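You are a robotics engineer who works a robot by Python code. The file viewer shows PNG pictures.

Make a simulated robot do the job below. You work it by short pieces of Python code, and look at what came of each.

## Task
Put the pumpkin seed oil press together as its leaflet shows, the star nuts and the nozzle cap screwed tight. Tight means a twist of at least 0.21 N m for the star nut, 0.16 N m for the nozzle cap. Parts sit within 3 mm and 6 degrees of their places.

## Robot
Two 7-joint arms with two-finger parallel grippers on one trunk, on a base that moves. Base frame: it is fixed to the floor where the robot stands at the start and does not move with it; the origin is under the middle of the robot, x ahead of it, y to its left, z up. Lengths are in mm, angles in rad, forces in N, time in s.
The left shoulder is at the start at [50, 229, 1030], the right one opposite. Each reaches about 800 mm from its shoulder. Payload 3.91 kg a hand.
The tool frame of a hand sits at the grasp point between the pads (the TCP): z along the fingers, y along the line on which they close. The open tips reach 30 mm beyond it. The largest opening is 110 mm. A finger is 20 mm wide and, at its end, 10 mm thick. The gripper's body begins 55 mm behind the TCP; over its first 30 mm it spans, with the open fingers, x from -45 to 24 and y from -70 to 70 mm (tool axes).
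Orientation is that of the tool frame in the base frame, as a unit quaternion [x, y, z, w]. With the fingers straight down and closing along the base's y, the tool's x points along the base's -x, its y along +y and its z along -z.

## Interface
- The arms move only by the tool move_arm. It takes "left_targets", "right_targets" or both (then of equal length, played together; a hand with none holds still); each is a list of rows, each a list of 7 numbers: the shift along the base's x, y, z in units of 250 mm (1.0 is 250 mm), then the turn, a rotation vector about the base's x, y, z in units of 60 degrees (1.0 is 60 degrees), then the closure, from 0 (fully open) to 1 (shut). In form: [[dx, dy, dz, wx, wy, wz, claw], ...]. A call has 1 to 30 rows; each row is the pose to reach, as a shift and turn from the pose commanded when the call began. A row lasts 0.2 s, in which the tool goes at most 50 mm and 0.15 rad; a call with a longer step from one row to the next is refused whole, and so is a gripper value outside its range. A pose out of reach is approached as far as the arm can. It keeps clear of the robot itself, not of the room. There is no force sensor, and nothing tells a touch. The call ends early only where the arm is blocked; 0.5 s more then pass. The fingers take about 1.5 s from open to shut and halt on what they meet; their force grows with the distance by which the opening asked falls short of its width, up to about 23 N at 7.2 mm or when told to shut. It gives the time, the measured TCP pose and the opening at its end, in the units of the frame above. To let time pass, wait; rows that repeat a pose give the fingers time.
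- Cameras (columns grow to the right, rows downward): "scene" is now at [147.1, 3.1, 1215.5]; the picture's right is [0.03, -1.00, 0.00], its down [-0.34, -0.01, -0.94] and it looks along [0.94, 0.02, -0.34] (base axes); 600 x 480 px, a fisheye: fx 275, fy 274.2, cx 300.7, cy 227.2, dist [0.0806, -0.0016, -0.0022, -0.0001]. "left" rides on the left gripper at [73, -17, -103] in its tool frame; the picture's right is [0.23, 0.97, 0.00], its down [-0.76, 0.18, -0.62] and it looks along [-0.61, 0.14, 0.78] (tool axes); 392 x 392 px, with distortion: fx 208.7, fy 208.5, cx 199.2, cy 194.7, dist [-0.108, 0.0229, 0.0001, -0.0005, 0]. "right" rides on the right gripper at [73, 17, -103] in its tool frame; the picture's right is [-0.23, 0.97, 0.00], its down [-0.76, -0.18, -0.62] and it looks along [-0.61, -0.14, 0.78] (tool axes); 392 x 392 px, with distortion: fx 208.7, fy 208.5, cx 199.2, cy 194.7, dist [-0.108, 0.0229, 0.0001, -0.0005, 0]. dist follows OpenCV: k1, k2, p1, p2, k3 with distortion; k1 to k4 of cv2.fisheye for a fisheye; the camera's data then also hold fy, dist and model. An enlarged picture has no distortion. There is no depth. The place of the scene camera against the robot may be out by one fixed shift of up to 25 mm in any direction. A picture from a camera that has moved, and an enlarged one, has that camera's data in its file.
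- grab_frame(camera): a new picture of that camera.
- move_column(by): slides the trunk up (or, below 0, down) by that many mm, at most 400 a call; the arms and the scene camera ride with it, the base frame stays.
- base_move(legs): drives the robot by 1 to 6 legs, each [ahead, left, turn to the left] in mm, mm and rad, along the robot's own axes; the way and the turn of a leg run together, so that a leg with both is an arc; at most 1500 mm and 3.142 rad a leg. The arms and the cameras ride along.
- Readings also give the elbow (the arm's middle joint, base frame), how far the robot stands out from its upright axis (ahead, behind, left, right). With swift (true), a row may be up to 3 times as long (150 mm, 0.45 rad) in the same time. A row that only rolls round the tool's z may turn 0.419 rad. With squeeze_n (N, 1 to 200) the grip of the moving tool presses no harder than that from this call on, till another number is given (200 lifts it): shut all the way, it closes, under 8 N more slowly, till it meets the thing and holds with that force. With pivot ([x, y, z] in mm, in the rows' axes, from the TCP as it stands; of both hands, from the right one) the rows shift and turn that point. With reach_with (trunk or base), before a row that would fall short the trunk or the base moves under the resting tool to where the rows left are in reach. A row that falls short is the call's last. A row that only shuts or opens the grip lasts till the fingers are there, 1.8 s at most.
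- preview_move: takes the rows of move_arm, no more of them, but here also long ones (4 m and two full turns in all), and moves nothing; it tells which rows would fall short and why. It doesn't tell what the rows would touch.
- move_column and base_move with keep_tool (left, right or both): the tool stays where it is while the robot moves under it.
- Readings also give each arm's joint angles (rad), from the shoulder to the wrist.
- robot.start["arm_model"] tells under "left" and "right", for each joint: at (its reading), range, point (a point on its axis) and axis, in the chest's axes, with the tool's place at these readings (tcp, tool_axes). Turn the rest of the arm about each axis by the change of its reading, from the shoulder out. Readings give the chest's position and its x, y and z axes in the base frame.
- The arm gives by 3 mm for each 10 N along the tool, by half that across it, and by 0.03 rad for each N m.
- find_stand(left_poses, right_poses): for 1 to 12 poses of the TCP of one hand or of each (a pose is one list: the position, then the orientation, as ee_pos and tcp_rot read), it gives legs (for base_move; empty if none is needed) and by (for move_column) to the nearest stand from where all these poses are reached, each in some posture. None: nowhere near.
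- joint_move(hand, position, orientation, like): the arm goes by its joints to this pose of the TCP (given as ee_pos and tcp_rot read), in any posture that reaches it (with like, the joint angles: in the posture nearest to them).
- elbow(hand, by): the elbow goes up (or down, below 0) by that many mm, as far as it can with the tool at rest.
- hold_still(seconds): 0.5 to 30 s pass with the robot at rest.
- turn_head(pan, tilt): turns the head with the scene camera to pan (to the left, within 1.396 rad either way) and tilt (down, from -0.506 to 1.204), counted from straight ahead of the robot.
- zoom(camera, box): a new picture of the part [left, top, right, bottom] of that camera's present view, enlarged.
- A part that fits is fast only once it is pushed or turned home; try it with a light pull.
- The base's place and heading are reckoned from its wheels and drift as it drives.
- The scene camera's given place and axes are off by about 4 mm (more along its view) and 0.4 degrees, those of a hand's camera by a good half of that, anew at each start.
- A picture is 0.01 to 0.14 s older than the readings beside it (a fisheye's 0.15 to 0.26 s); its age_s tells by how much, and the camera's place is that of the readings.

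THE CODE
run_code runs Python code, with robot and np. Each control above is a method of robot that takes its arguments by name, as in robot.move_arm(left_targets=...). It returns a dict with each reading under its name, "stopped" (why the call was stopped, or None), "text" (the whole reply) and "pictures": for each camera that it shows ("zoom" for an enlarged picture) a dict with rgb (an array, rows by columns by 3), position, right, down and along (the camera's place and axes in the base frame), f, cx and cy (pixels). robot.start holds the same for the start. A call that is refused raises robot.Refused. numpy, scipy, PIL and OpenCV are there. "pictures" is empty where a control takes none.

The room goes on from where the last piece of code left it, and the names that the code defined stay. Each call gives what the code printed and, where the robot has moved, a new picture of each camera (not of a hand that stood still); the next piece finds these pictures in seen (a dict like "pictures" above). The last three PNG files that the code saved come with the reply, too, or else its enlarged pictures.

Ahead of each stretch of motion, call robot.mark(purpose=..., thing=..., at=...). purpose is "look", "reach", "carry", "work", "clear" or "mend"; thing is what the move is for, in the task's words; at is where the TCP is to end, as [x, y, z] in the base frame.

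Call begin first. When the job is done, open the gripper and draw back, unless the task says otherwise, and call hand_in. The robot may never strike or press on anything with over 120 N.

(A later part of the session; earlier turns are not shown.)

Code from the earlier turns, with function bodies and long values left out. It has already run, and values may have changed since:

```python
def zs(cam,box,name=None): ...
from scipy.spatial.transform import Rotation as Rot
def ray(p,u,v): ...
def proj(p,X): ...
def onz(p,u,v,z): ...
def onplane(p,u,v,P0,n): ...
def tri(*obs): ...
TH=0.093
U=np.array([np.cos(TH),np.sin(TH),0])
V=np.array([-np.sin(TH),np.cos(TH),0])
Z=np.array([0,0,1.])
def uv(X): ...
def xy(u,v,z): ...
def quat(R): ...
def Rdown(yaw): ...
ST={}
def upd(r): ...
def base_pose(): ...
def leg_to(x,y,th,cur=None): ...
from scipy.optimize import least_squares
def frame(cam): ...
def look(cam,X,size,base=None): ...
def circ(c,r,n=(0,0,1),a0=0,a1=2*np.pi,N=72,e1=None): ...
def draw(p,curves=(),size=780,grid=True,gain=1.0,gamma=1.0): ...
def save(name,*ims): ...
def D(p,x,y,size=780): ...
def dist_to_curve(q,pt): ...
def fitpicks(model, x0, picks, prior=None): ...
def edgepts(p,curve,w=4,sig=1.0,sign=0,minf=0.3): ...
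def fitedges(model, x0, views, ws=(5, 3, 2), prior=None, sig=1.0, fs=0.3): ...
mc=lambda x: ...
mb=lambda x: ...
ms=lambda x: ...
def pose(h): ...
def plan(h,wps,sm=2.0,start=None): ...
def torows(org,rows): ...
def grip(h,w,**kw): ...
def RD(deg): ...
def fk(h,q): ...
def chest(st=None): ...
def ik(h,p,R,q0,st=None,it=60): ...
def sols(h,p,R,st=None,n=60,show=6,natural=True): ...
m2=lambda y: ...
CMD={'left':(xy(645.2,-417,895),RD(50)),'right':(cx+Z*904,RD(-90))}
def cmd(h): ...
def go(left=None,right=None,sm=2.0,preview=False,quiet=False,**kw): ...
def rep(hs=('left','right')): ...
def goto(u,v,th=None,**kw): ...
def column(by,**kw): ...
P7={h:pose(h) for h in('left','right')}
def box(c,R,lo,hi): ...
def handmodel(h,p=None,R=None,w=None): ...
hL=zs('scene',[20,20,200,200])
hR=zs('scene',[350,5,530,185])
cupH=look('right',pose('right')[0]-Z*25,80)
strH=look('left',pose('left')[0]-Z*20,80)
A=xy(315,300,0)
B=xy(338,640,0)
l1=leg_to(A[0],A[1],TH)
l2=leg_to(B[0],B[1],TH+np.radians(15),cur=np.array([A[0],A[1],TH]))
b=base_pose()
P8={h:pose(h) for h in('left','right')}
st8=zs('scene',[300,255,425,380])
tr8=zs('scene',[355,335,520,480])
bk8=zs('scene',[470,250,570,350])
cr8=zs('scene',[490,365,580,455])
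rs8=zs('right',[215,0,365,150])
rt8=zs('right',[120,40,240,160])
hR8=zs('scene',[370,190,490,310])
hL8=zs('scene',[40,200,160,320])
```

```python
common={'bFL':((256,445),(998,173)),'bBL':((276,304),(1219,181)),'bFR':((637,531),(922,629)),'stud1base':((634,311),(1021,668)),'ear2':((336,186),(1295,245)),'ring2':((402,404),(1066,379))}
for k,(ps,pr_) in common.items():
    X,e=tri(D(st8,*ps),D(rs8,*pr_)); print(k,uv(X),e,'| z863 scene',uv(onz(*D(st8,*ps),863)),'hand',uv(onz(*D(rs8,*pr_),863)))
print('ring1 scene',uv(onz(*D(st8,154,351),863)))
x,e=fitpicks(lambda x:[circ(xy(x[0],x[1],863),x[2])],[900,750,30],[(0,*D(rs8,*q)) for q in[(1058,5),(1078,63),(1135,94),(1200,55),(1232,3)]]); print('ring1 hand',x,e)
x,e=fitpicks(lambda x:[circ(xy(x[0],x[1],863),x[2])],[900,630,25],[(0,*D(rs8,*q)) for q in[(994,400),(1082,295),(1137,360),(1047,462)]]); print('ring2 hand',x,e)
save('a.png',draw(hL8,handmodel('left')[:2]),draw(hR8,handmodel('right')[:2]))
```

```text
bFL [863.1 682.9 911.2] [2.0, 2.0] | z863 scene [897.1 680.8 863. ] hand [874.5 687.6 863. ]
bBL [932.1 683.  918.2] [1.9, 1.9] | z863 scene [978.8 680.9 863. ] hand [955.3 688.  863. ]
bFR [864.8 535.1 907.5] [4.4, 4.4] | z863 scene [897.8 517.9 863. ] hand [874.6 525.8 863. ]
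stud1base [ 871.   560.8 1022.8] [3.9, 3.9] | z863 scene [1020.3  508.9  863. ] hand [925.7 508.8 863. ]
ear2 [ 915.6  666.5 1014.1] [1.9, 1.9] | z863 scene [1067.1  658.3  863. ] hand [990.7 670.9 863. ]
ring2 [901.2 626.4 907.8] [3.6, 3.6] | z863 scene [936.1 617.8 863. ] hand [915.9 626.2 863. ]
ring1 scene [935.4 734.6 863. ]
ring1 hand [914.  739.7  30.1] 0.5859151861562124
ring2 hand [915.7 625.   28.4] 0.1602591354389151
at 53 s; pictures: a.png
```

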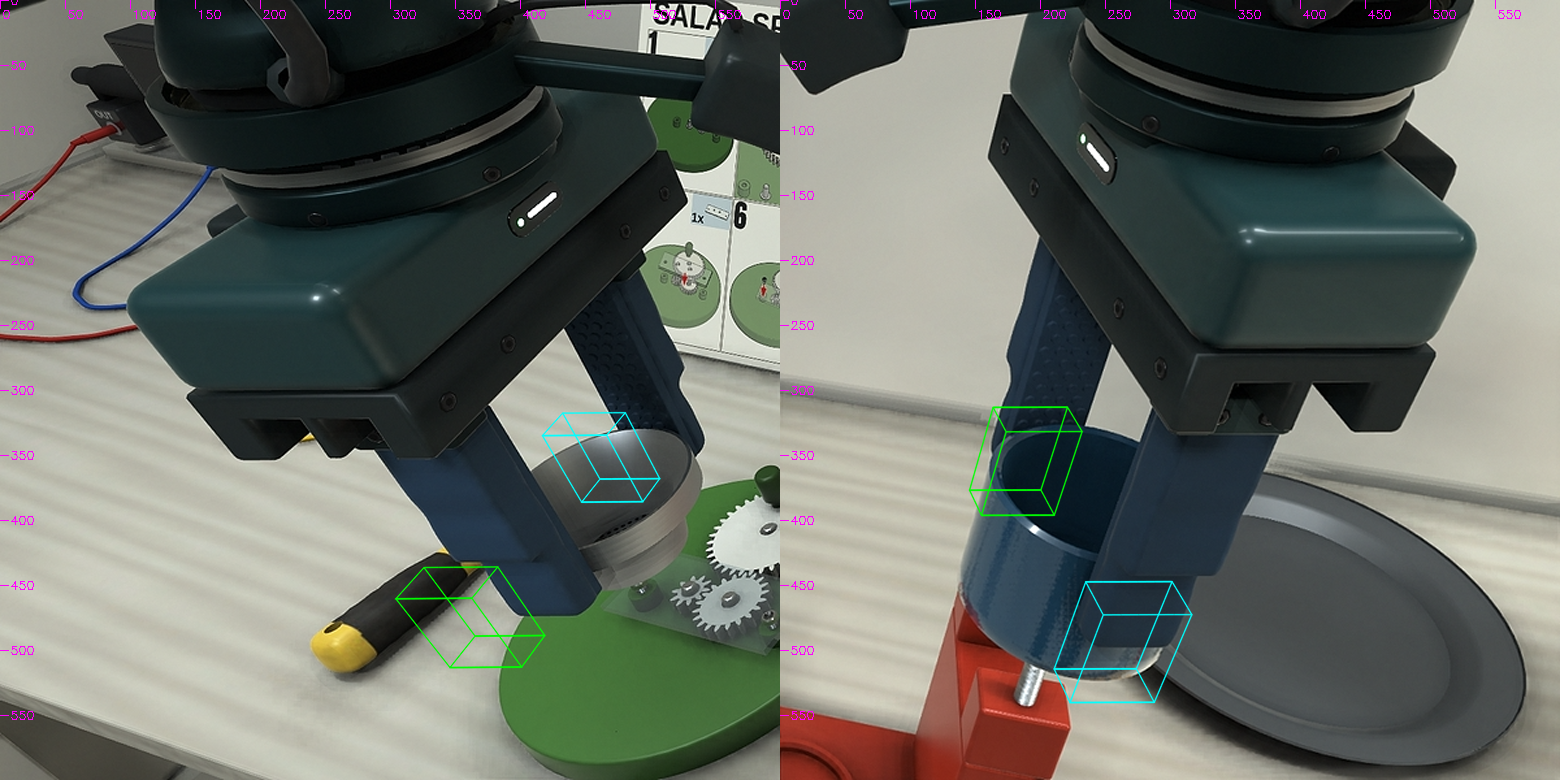

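```python
def held_circle(pic,PR,picks,r,x0):
    p,R=PR; m=lambda x:[circ(p+R@x[:3],r,n=R[:,2])]
    x,e=fitpicks(m,x0,[(0,*D(pic,*q)) for q in picks]); return x,e
cupT,e=held_circle(cupH,P7['right'],[(128,450),(390,224),(675,455),(400,685),(205,290),(600,610)],26.6,[0,0,12]); print('cup rim in tool',cupT,e)
strT,e=held_circle(strH,P7['left'],[(920,385),(1180,182),(1425,390),(1170,613),(1000,240),(1350,545)],26.2,[0,0,16]); print('strainer rim in tool',strT,e)
def corr(p,c,heading=None,mode='chest'):
    # c: shift (robot axes) + rotation (camera axes, deg)
    q=dict(p); A=np.stack([p['right'],p['down'],p['along']],1); hd=p.get('hd',heading)
    Rz=Rot.from_euler('z',hd).as_matrix()
    q['position']=np.array(p['position'])+(Rz@c[:3] if mode=='chest' else (c[:3] if mode=='base' else A@c[:3]))
    A2=A@Rot.from_rotvec(np.radians(c[3:6])).as_matrix(); q['right'],q['down'],q['along']=A2.T; return q
h8=base_pose()[2]
for p in(st8,tr8,bk8,cr8,hR8,hL8): p['hd']=h8
for p in(hL,hR): p['hd']=0.093
def T(PR,x): return PR[0]+PR[1]@np.array(x,float)
def cal_res(c,mode):
    o=[]
    def pt(pic,xyd,X,w=1):
        q=corr(pic,c,mode=mode); _,u,v=D(pic,*xyd); o.extend((proj(q,X)-[u,v])*np.linalg.norm(X-q['position'])/q['f']*w)
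    def cv(pic,xys,C,w=1):
        q=corr(pic,c,mode=mode); Q=proj(q,C)
        for xyd in xys: o.append(dist_to_curve(Q,np.array(D(pic,*xyd)[1:]))*np.linalg.norm(C[0]-q['position'])/q['f']*w)
    cv(hR8,[(990,468),(1020,532),(1080,566),(1040,432),(1110,428)],circ(T(P8['right'],cupT),26.6,P8['right'][1][:,2]))
    cv(hL8,[(540,462),(600,433),(660,430),(692,460),(650,520),(585,545)],circ(T(P8['left'],strT),26.2,P8['left'][1][:,2]))
    pt(hR8,(1122,647),T(P8['right'],[0,-35.5,30]),.7); pt(hL8,(548,614),T(P8['left'],[0,34.5,30]),.7)
    pt(hR,(1005,735),T(P7['right'],[0,-35.5,30]),.5); pt(hL,(527,765),T(P7['left'],[0,34.5,30]),.5)
    for k in('bFL','bBL','bFR'): pt(st8,common[k][0],onz(*D(rs8,*common[k][1]),c[6]),.7)
    o.extend(c[3:6]/0.4*0.7); o.append((c[6]-863)/3)
    return np.array(o)
for mode in('chest','base','head'):
    s_=least_squares(cal_res,[0,0,0,0,0,0,863.],args=(mode,)); print(mode,np.round(s_.x,2).tolist(),np.round(np.sqrt(np.mean(s_.fun**2)),2),np.round(s_.fun,1))
```

```text
cup rim in tool [-2.3  0.2 12. ] 0.10937866360813427
strainer rim in tool [-1.8  0.3 18.1] 0.1681780984312117
chest [-10.71, 2.73, -0.14, -0.7, -0.83, -0.42, 866.07] 1.12 [-0.7  0.9  1.3 -1.4  1.8  0.9  0.9 -0.1  0.8  0.8 -2.1  0.3  1.  -0.3
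 -2.1  1.5 -1.5  0.5 -0.5 -0.7 -0.6  0.2 -0.7 -0.6  1.9 -1.2 -1.5 -0.7
  1. ]
base [-10.63, -0.79, 0.22, -0.78, -0.85, -0.47, 865.61] 1.1 [-0.3  0.9  1.1 -1.1  1.9  0.9  0.9 -0.3  0.5  0.7 -2.1  0.5  1.2 -0.1
 -2.1  0.1 -1.5 -0.9 -0.7 -0.6 -0.7  0.3 -0.9 -0.5  2.  -1.4 -1.5 -0.8
  0.9]
head [-3.01, 6.08, -8.46, -0.71, -0.8, -0.42, 865.75] 1.13 [-0.5  1.2  1.6 -1.5  1.6  0.6  0.7 -0.1  1.1  1.1 -2.   0.5  0.9 -0.6
 -2.   0.9  0.3  1.7  1.3 -0.7 -0.7  0.1 -0.8 -0.6  1.9 -1.2 -1.4 -0.7
  0.9]
at 53 s; pictures: none, as the robot has not moved
```

```python
SC=least_squares(cal_res,[0,0,0,0,0,0,863.],args=('chest',)).x[:6]
R_=RD(-90)
def tcp_for(obj_pos,R,off): return np.array(obj_pos)-R@np.array(off,float)
tgt=tcp_for(xy(914,740,860),R_,[cupT[0],cupT[1],52])
robot.mark(purpose='carry',thing='blue cup',at=list(tgt))
wp=[dict(p=tgt+Z*160-V*10,R=R_),dict(p=tgt+Z*40,v=30)]
go(right=wp,preview=True); go(right=wp)
R9=frame('right'); P9=pose('right')
r9=look('right',xy(914,740,862),110,R9); s9=zs('scene',[290,270,390,370]); s9['hd']=base_pose()[2]
rg=[circ(xy(914,740,863),30.1),circ(T(P9,cupT+[0,0,40]),26.6)]
save('a.png',draw(r9,rg),draw(corr(s9,SC),rg))
```

```text
12 rows: every row is in reach
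right uvz [914.  739.6 952.6] err [ 0.3 -2.7  0.6] roterr deg [-0.2 -0.1 -0.2] w 53.0 j [1.31, 0.12, -1.59, 0.89, -1.74, 1.37, -0.52] elb [ 746.9  499.  1205.8]
t 56.2 chest [ 346.7  647.4 1285.7]
at 56 s; pictures: scene, right, a.png
```

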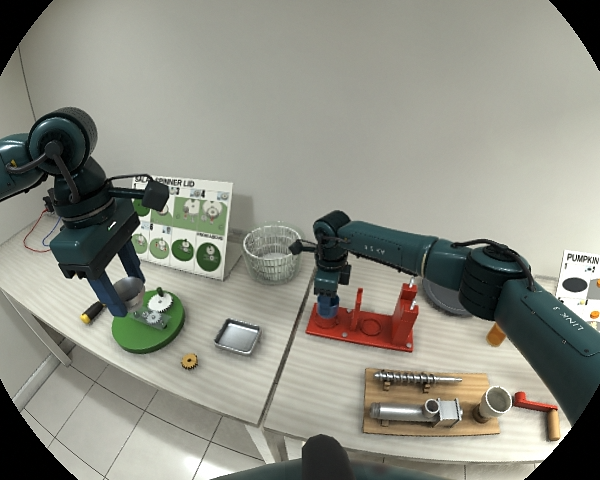

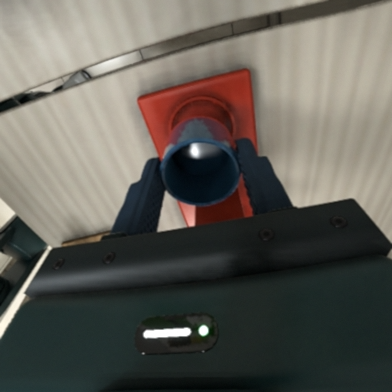

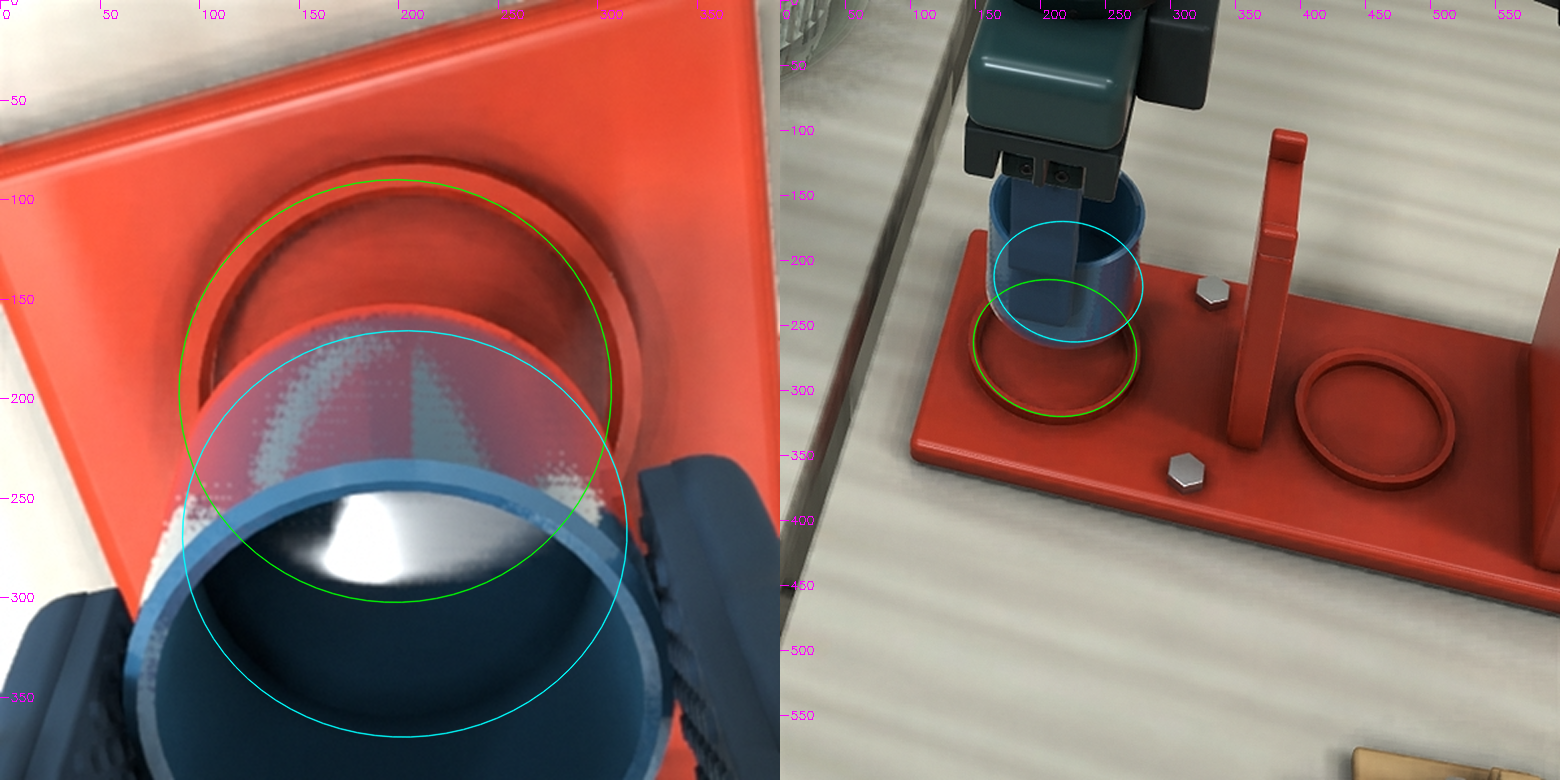

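```python
s9c=corr(s9,SC)
m=lambda x:[circ(xy(x[0],x[1],x[2]),x[3]),circ(xy(x[0],x[1],x[2]),x[4])]
pk=[(0,*D(r9,*q)) for q in[(199,385),(250,252),(410,186),(560,243),(622,390)]]+[(1,*D(r9,*q)) for q in[(410,163),(641,390),(580,236)]]+[(1,*D(s9c,*q)) for q in[(972,345),(1060,418),(1140,352),(995,395),(1115,399)]]
ring1,e=fitpicks(m,[915,742,864,29,32],pk); print('ring1',ring1,e)
mb=lambda x:[circ(xy(x[0],x[1],x[2]),26.6),circ(xy(x[3],x[4],x[5]),26.6)]
pk=[(0,*D(r9,*q)) for q in[(205,405),(280,335),(390,303),(500,328),(590,410)]]+[(0,*D(s9c,*q)) for q in[(1000,318),(1030,340),(1070,348),(1110,338),(1135,308)]]
pk+=[(1,*D(r9,*q)) for q in[(124,670),(405,458),(200,535),(600,535),(672,690)]]+[(1,*D(s9c,*q)) for q in[(990,205),(1145,215),(1100,263),(1130,180)]]
cb,e=fitpicks(mb,[914,740,900,914,738,940],pk); print('cup foot, rim',cb,e)
save('a.png',draw(r9,m(ring1)+mb(cb)),draw(s9c,m(ring1)+mb(cb)))
```

```text
ring1 [916.1 739.8 861.8  29.3  31.6] 0.5327405458067547
cup foot, rim [913.8 738.9 896.7 913.8 739.5 939.3] 0.24259874441377932
at 56 s; pictures: a.png
```

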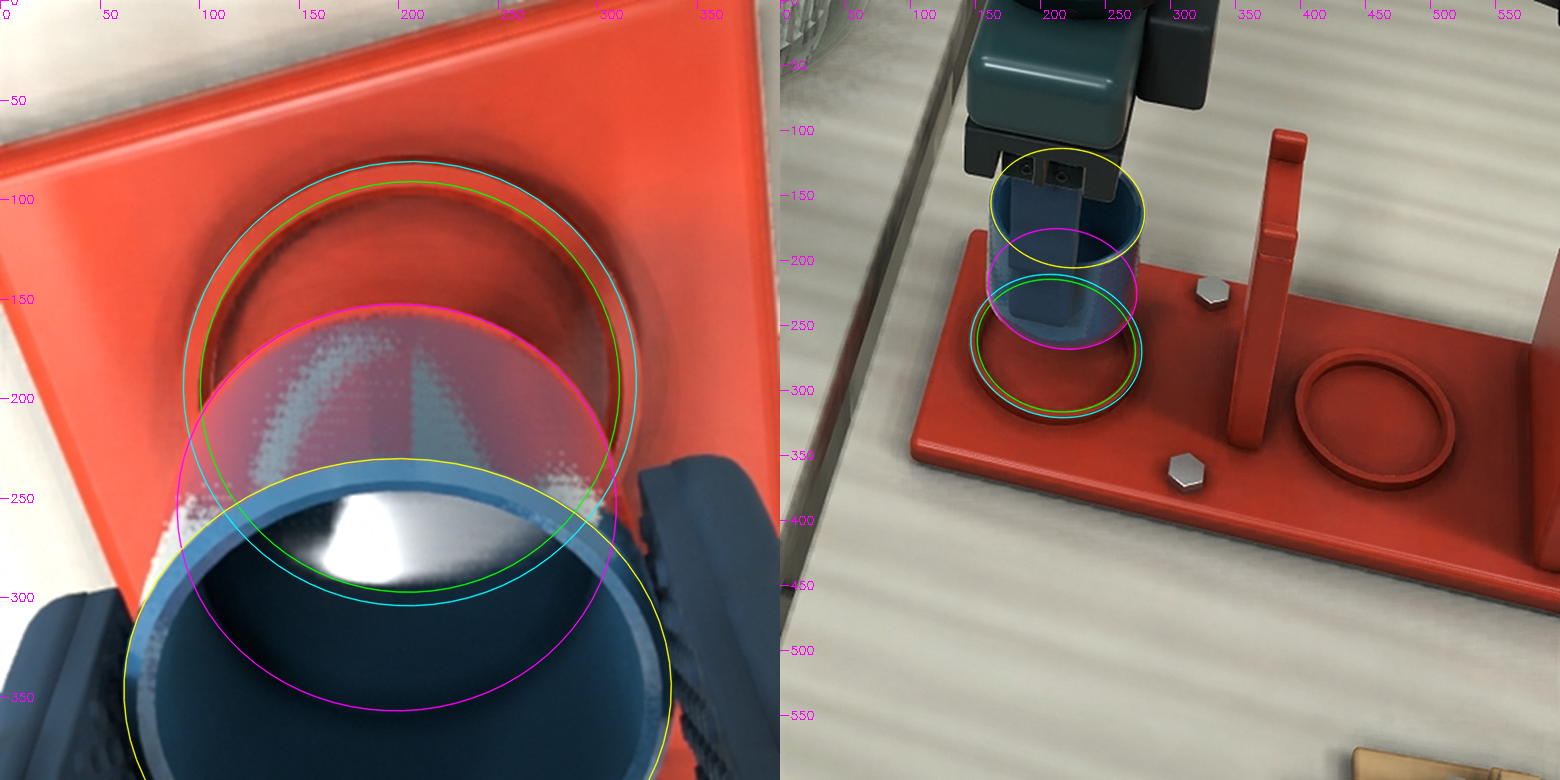

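```python
goal=P9[0]+xy(2.3,0.9,0)
go(right=[dict(d=xy(2.3,0.9,-28),v=16)],sm=1.5)
err=goal-pose('right')[0]; err[2]=0; print('left to do',uv(err))
go(right=[dict(d=err*0.7+Z*-11,v=7)],sm=1.0)
print(uv(pose('right')[0]-goal))
s10=zs('scene',[295,280,385,370]); r10=look('right',xy(914,740,862),100)
save('a.png',draw(r10),draw(s10))
```

```text
right uvz [915.4 741.8 923.6] err [-0.6 -1.4 -0.4] roterr deg [-0.2 -0.2 -0.2] w 53.0 j [1.27, 0.08, -1.6, 0.8, -1.76, 1.32, -0.56] elb [ 739.7  507.  1192.3]
t 57.5 chest [ 346.7  647.3 1285.7]
left to do [ 0.9 -1.3  0. ]
right uvz [915.9 741.3 917. ] err [-0.8 -0.9  4. ] roterr deg [-0.2 -0.1 -0.1] w 53.0 j [1.25, 0.07, -1.6, 0.77, -1.76, 1.31, -0.58] elb [ 739.7  514.1 1190.7]
t 58.3 chest [ 347.   645.5 1286.4]
[ -0.4   0.8 -35.6]
at 58 s; pictures: scene, right, a.png
```

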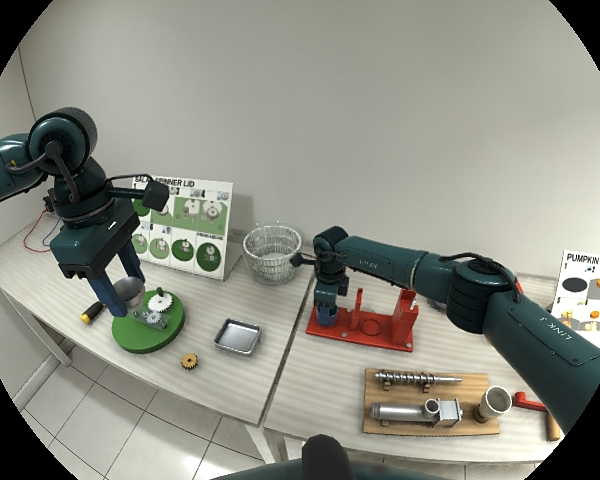

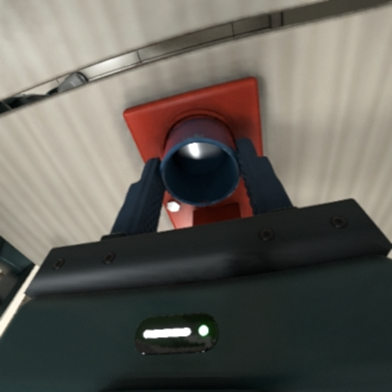

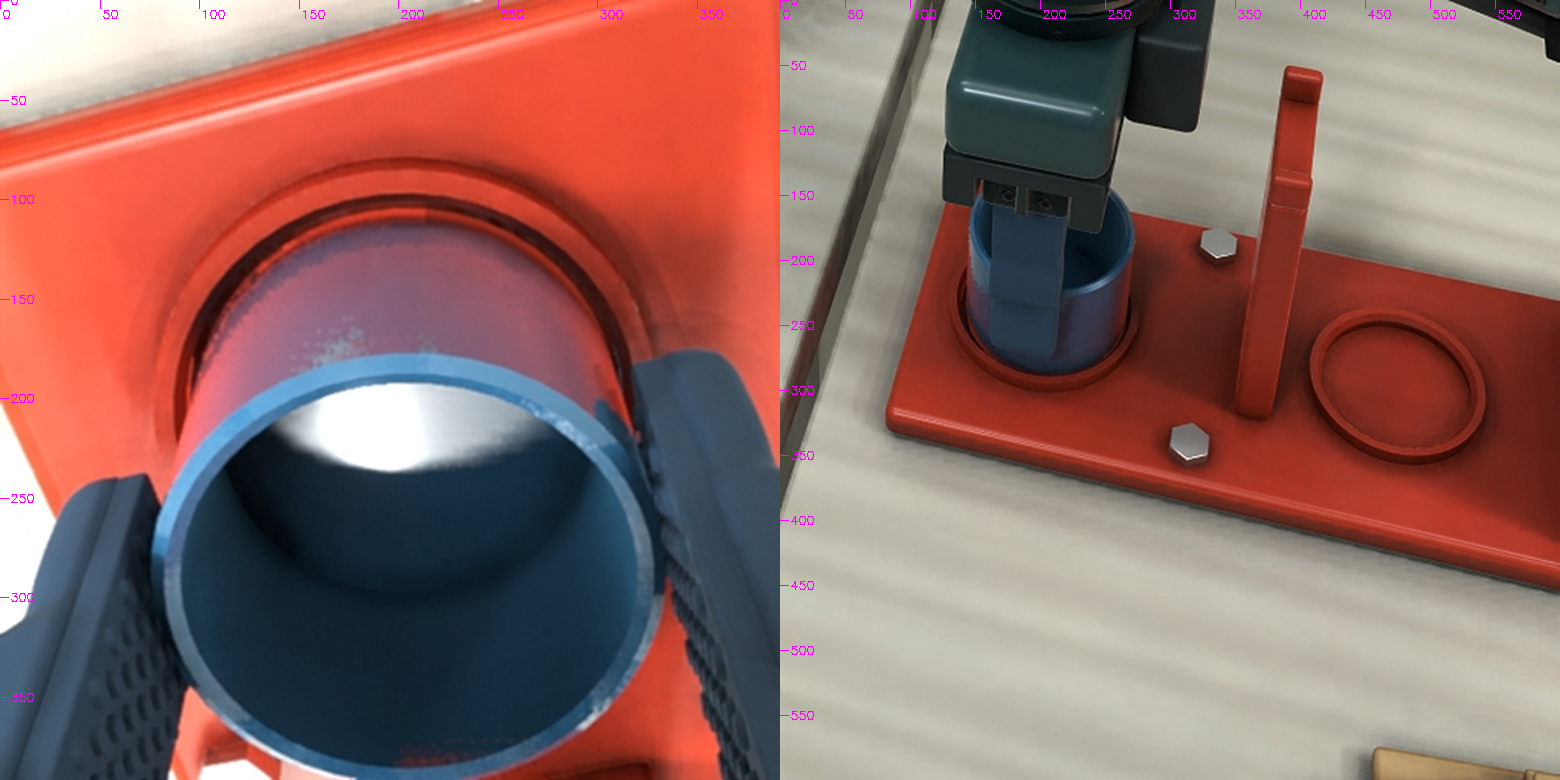

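```python
ZT=850.
bkc=corr(bk8,SC)
mg=lambda x:[circ(xy(x[0],x[1],ZT),x[2]),circ(xy(x[0],x[1],x[3]),x[2])]
pk=[(0,*D(bkc,*q)) for q in[(123,497),(140,535),(175,557),(205,561)]]+[(1,*D(bkc,*q)) for q in[(192,427),(235,442),(271,485),(250,503),(190,480),(170,445)]]
gl,e=fitpicks(mg,[880,270,22,905],pk); print('glass',gl,e)
print('plate holes',uv(onz(*D(bkc,265,240),858)),uv(onz(*D(bkc,312,310),858)),'shadow',uv(onz(*D(bkc,560,300),850)))
print('leaf2 BL',uv(onz(*D(bkc,497,707),852)),'foot',uv(onz(*D(bkc,286,389),852)),'wall',uv(onz(*D(bkc,300,232),850)))
G=xy(gl[0],gl[1],0)
robot.mark(purpose='clear',thing='blue cup',at=list(pose('right')[0]+Z*150))
go(right=[dict(d=Z*3,w=68,t=2)],sm=0.5,quiet=True)
robot.mark(purpose='reach',thing='oil glass',at=list(G+Z*(gl[3]+14)))
wp=[dict(d=Z*60,v=30),dict(p=xy(890,720,1105)),dict(p=xy(860,450,1105)),dict(p=G+Z*1050),dict(p=G+Z*(gl[3]+55),v=30)]
go(right=wp,preview=True); go(right=wp)
R11=frame('right'); P11=pose('right'); g11=look('right',G+Z*885,90,R11); s11=zs('scene',[285,270,430,370]); s11['hd']=base_pose()[2]
save('a.png',draw(g11,mg(gl)),draw(s11))
```

```text
glass [ 736.9  537.2 -314.4 1454.7] 3.606438043312418
plate holes [1199.6  132.7  858. ] [1133.2  131.9  858. ] shadow [1199.8  -47.   850. ]
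leaf2 BL [872.9 162.2 852. ] foot [1060.6  174.2  852. ] wall [1226.1   96.2  850. ]
33 rows: every row is in reach
right uvz [ 734.7  534.6 1510.1] err [-2.2 -2.6  0.4] roterr deg [-0.2 -0.1 -0.1] w 68.3 j [2.89, 0.48, -2.23, 1.3, -0.55, 2.02, -0.65] elb [ 567.  332. 1554.]
t 67.9 chest [ 348.8  645.4 1285.8]
at 68 s; pictures: scene, right, a.png
```

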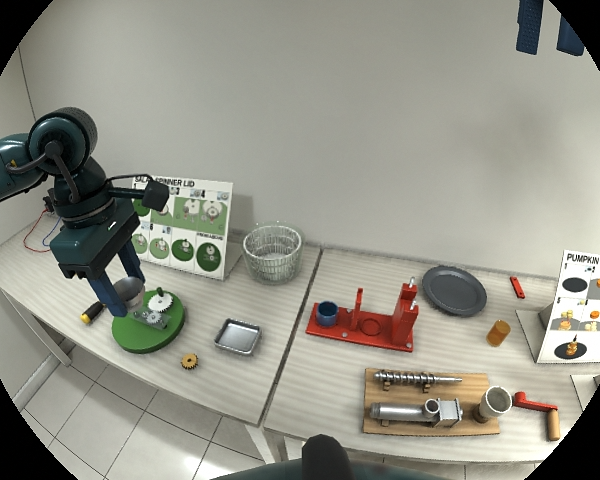

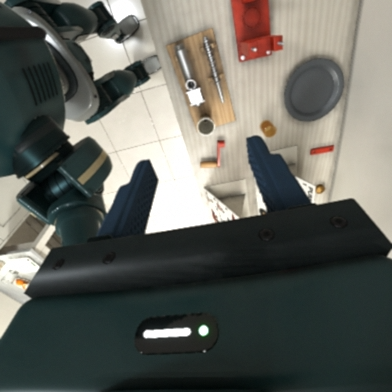

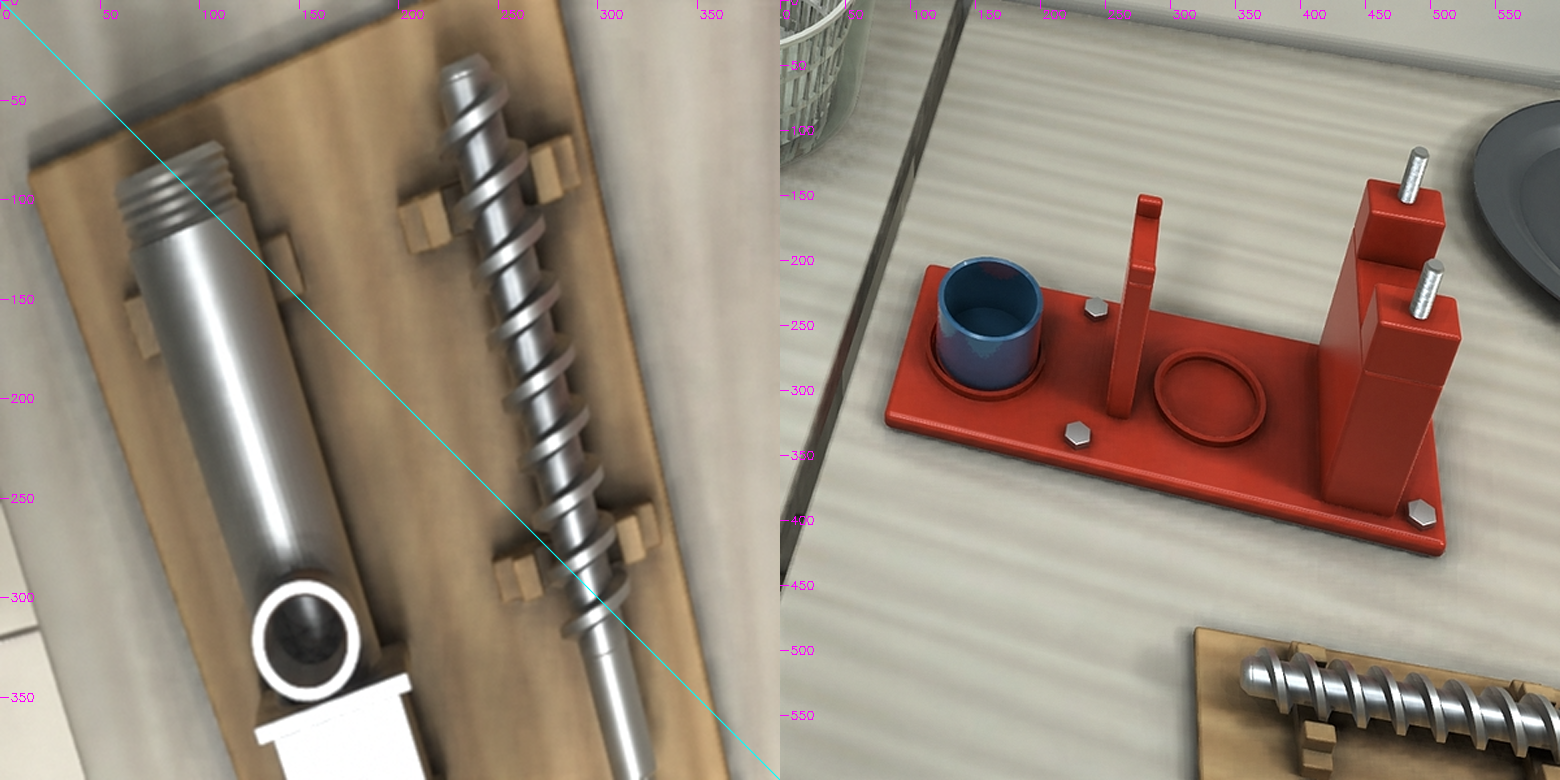

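```python
g11=zs('right',[235,95,305,165]); cap11=zs('right',[285,130,355,200]); cr11=zs('right',[180,110,250,180]); st11=zs('right',[225,0,295,70]); tr11=zs('right',[160,20,240,140])
print('glass',uv(onz(bkc,*D(bkc,175,520)[1:],850)))
save('a.png',draw(g11),draw(cap11)); save('b.png',draw(cr11),draw(st11))
```

```text
glass [942.2 276.5 850. ]
at 68 s; pictures: a.png, b.png
```

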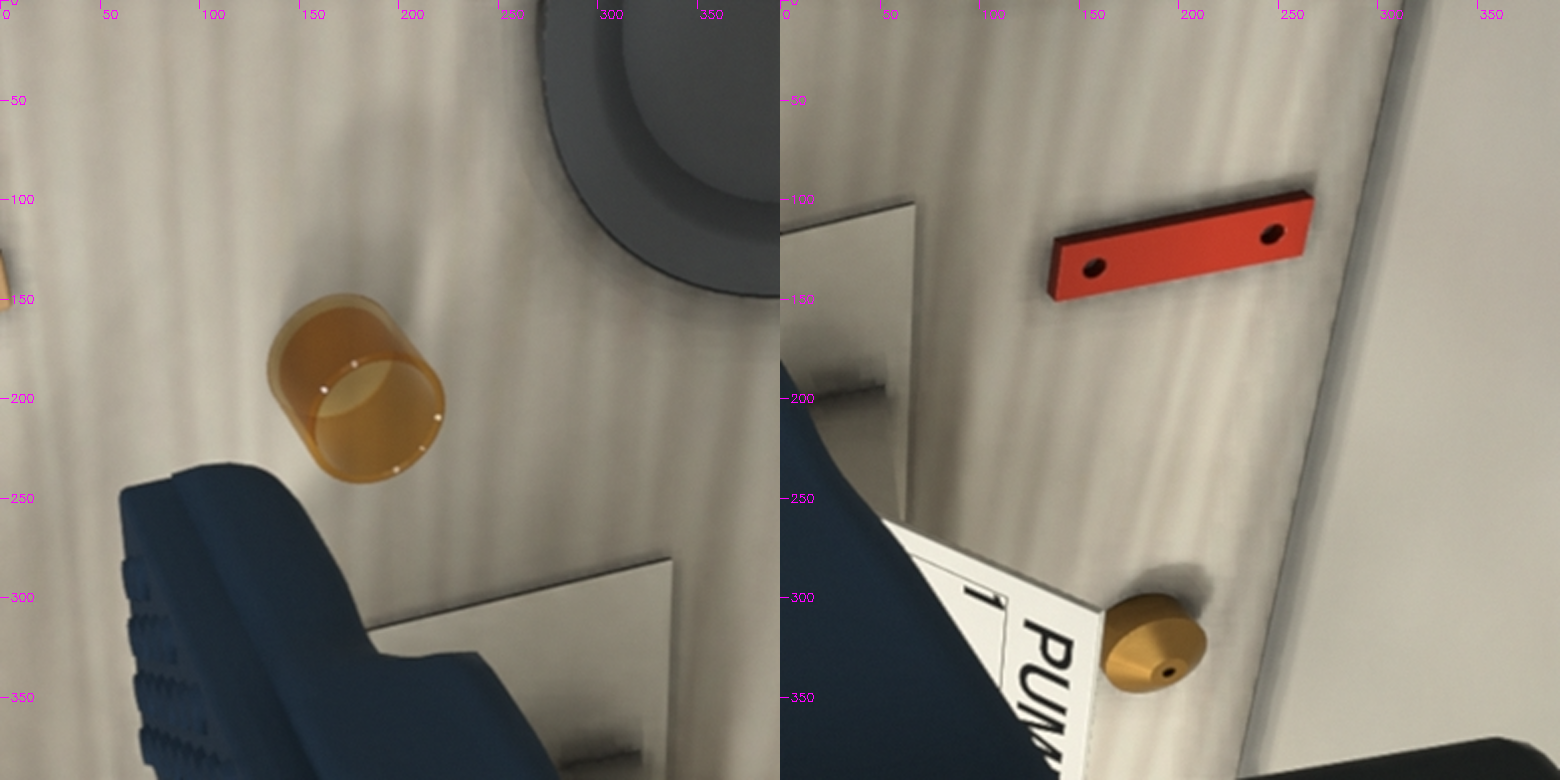

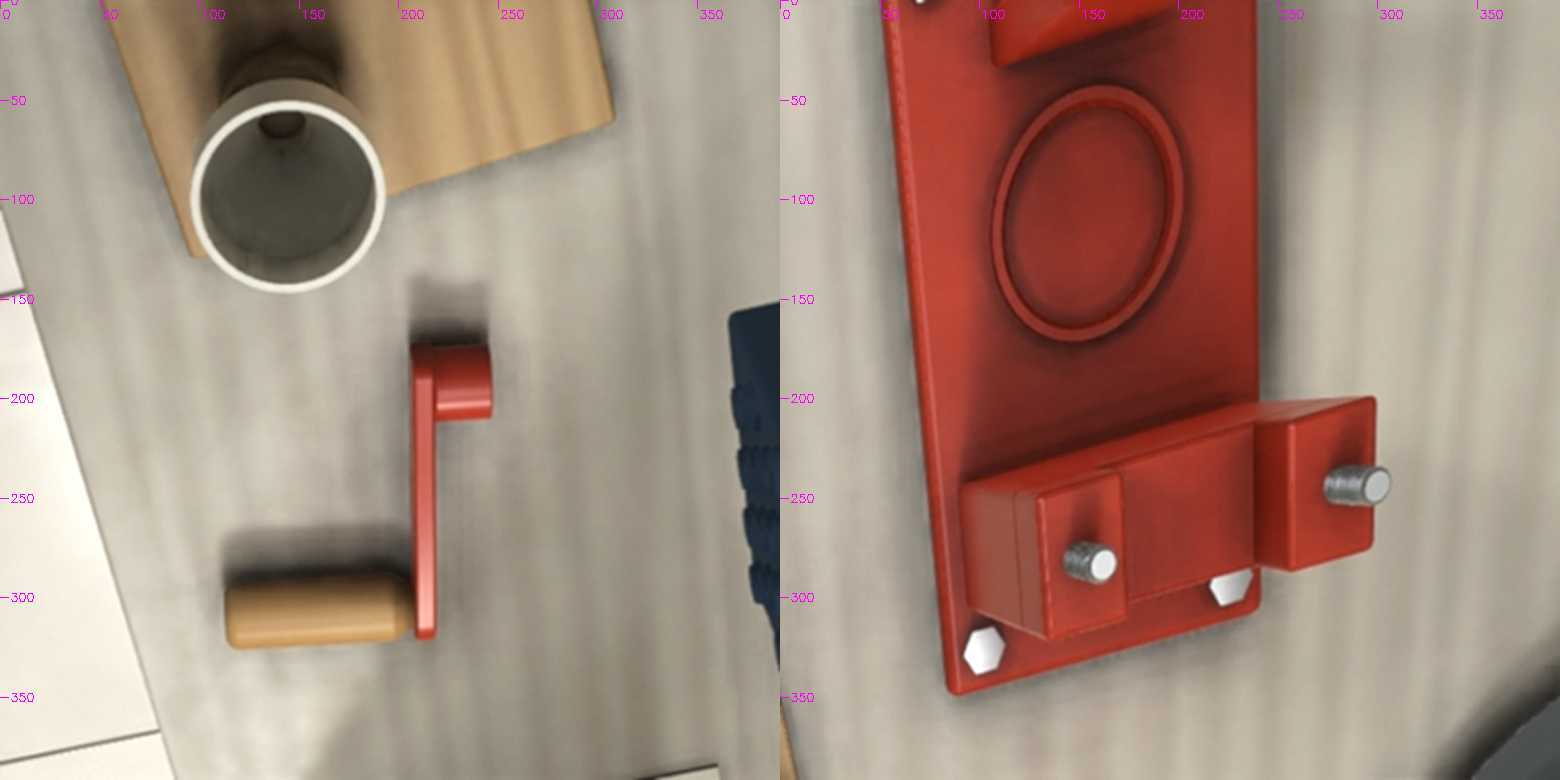

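```python
mg=lambda x:[circ(xy(x[0],x[1],ZT),x[2]),circ(xy(x[0],x[1],x[3]),x[2])]
pk=[(0,*D(g11,*q)) for q in[(267,368),(290,317),(345,292),(385,308)]]+[(1,*D(g11,*q)) for q in[(445,405),(420,458),(362,483),(320,460),(354,362)]]
gl,e=fitpicks(mg,[930,280,23,905],pk); print('glass',gl,e)
print('plate holes',uv(onz(*D(cap11,1094,268),858)),uv(onz(*D(cap11,1272,234),858)),'corners',[uv(onz(*D(cap11,*q),858)) for q in[(1061,246),(1056,300),(1314,198),(1302,254)]])
print('cap tip',uv(onz(*D(cap11,1169,672),880)),'foot corner',uv(onz(*D(cap11,915,203),852)),'leaf top',uv(onz(*D(cap11,1105,611),1118)),'wall',uv(onz(*D(cap11,1310,450),850)),uv(onz(*D(cap11,1375,260),850)))
print('crank',{k:uv(onz(*D(cr11,*q),862)) for k,q in dict(hubend=(491,382),hubback=(413,385),armend=(425,637),handleend=(226,616),handleroot=(413,605)).items()})
print('stud tops',uv(tri(D(st11,1103,564),D(rs8,1046,701))[0]),uv(tri(D(st11,1377,485),D(rs8,1256,703))[0]),'bolt',uv(tri(D(st11,984,651),D(rs8,922,629))[0]),'ring2',uv(tri(D(st11,1088,213),D(rs8,1066,379))[0]))
print('table edge',uv(onz(*D(cr11,100,520),850)),uv(onz(*D(cr11,160,735),850)))
```

```text
glass [936.5 281.3  22.4 909. ] 0.3375843128552812
plate holes [1130.2  129.8  858. ] [1198.2  129.   858. ] corners [array([1116. ,  143.1,  858. ]), array([1116.7,  118.2,  858. ]), array([1211.8,  141.7,  858. ]), array([1211.6,  116.8,  858. ])]
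cap tip [1177.  -78.  880.] foot corner [1059.7  172.8  852. ] leaf top [1017.1  174.5 1118. ] wall [1237.    10.5  850. ] [1246.2  101.8  850. ]
crank {'hubend': array([771.8, 247.5, 862. ]), 'hubback': array([744.6, 252.8, 862. ]), 'armend': array([730.8, 149.3, 862. ]), 'handleend': array([658.4, 176.1, 862. ]), 'handleroot': array([728.8, 164.3, 862. ])}
stud tops [ 881.1  554.8 1022.4] [ 950.4  554.7 1018.4] bolt [875.8 525.5 861.3] ring2 [916.7 626.3 861.3]
table edge [620.1 220.6 850. ] [618.4 121.5 850. ]
at 68 s; pictures: none, as the robot has not moved
```

```python
G=xy(gl[0],gl[1],0)
robot.mark(purpose='reach',thing='oil glass',at=list(G+Z*923))
wp=[dict(p=G+Z*1090-U*25+V*30),dict(p=G+Z*1010),dict(p=G+Z*962,v=30)]
go(right=wp)
R12=frame('right'); P12=pose('right'); g12=look('right',G+Z*885,90,R12)
save('a.png',draw(g12,mg(gl)))
```

```text
right uvz [936.  280.2 961.4] err [-0.6 -1.1 -0.6] roterr deg [-0.2 -0.1 -0.1] w 68.3 j [1.64, 1.11, -2.16, 1.22, -1.35, 1.09, -1.26] elb [ 673.4  217.1 1288.3]
t 72.0 chest [ 348.6  645.4 1285.8]
at 72 s; pictures: scene, right, a.png
```

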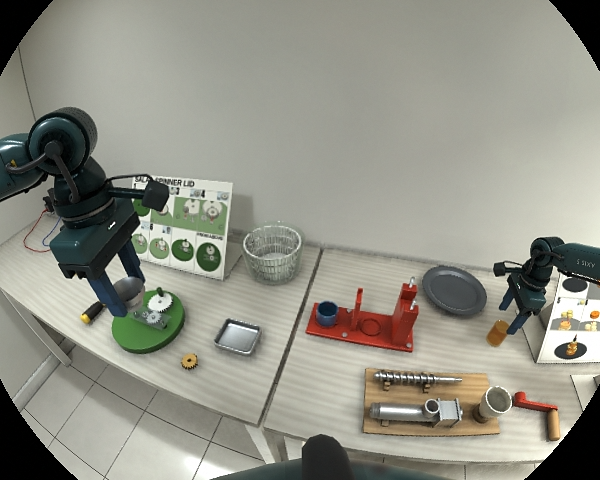

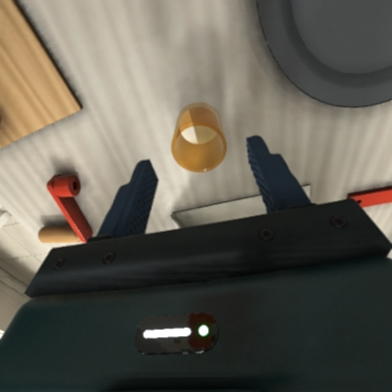

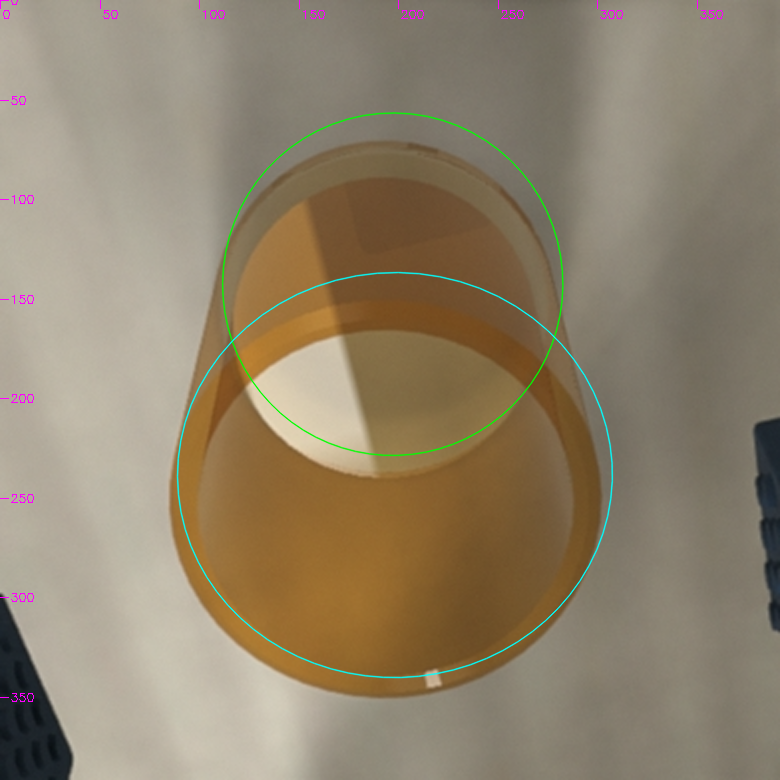

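```python
hub12=zs('right',[32,160,98,226]); crk12=zs('right',[25,160,125,260])
pk=[(0,*D(g12,*q)) for q in[(385,140),(290,175),(490,182),(240,228),(538,235)]]+[(1,*D(g12,*q)) for q in[(169,495),(385,698),(602,505),(385,298),(235,642),(540,642)]]
gl,e=fitpicks(mg,gl,pk); print('glass',gl,e)
assert np.hypot(gl[0]-936,gl[1]-279)<6 and abs(gl[3]-909)<5
G=xy(gl[0],gl[1],0)
go(right=[dict(p=G+Z*950,v=20),dict(p=G+Z*(gl[3]+13),v=16)],sm=1.0)
save('a.png',draw(hub12),draw(crk12))
```

```text
glass [934.8 277.4  23.  905.9] 0.2469122408814182
right uvz [934.7 277.1 919. ] err [-0.1 -0.3  0.1] roterr deg [-0.1 -0.1 -0.1] w 68.3 j [1.52, 1.06, -2.15, 1.14, -1.31, 1.0, -1.3] elb [ 679.6  228.9 1267.6]
t 73.0 chest [ 348.8  645.4 1285.8]
at 73 s; pictures: scene, right, a.png
```

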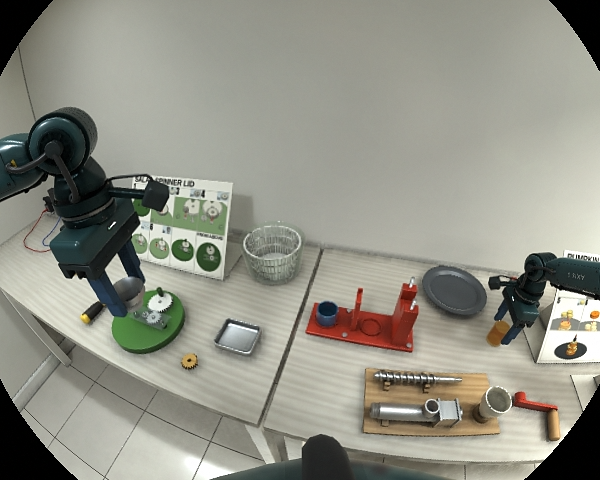

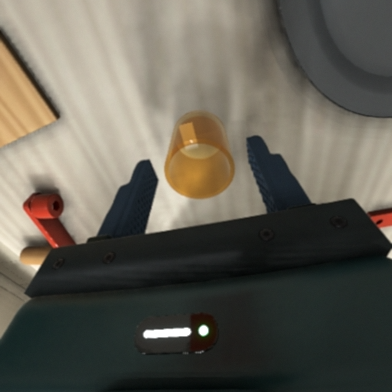

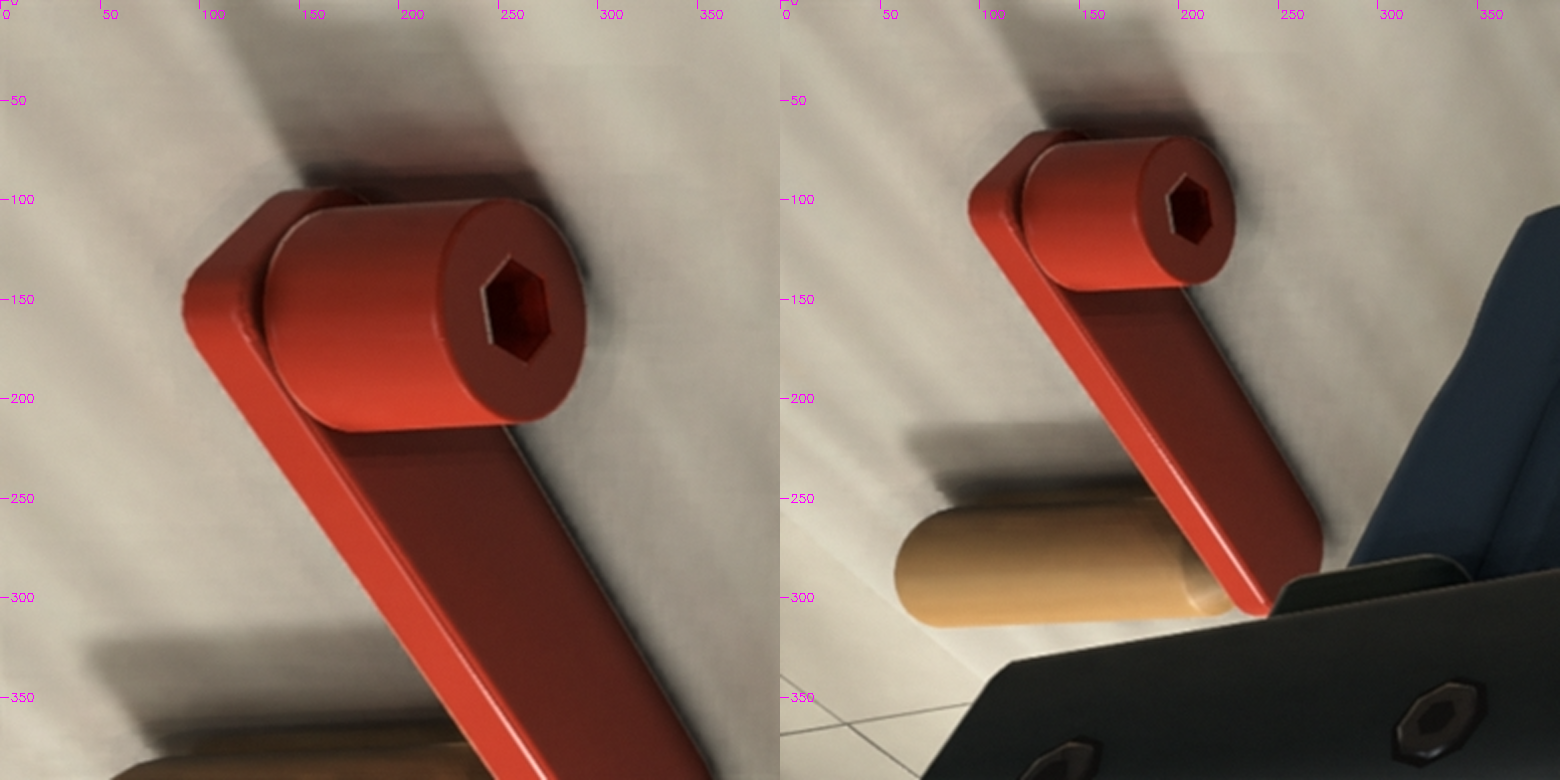

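```python
grip('right',36)
gH=look('right',pose('right')[0]-Z*35,90); PG=pose('right')
tgt=xy(916.3,626.3,862+69)
robot.mark(purpose='carry',thing='oil glass',at=list(tgt))
go(right=[dict(d=Z*50,v=25),dict(p=xy(915,420,1115)),dict(p=xy(916,629,1120)),dict(p=tgt+Z*90+V*2,v=35),dict(p=tgt+Z*28+V*1,v=25)])
R13=frame('right'); P13=pose('right')
r13=look('right',xy(916,626,875),100,R13); s13=zs('scene',[325,275,415,365]); s13['hd']=base_pose()[2]; s13c=corr(s13,SC)
rg=[circ(xy(916.3,626.3,865),26),circ(T(P13,[0,0,69]),23)]
save('a.png',draw(r13,rg),draw(s13c,rg))
```

```text
right width 45.2
right uvz [915.2 625.4 958.8] err [-1.1 -1.9 -0.2] roterr deg [-0.1 -0.1 -0.1] w 45.2 j [1.58, 0.44, -2.06, 1.27, -1.4, 1.12, -0.52] elb [ 762.7  400.4 1276.6]
t 78.1 chest [ 347.5  646.8 1284. ]
at 78 s; pictures: scene, right, a.png
```

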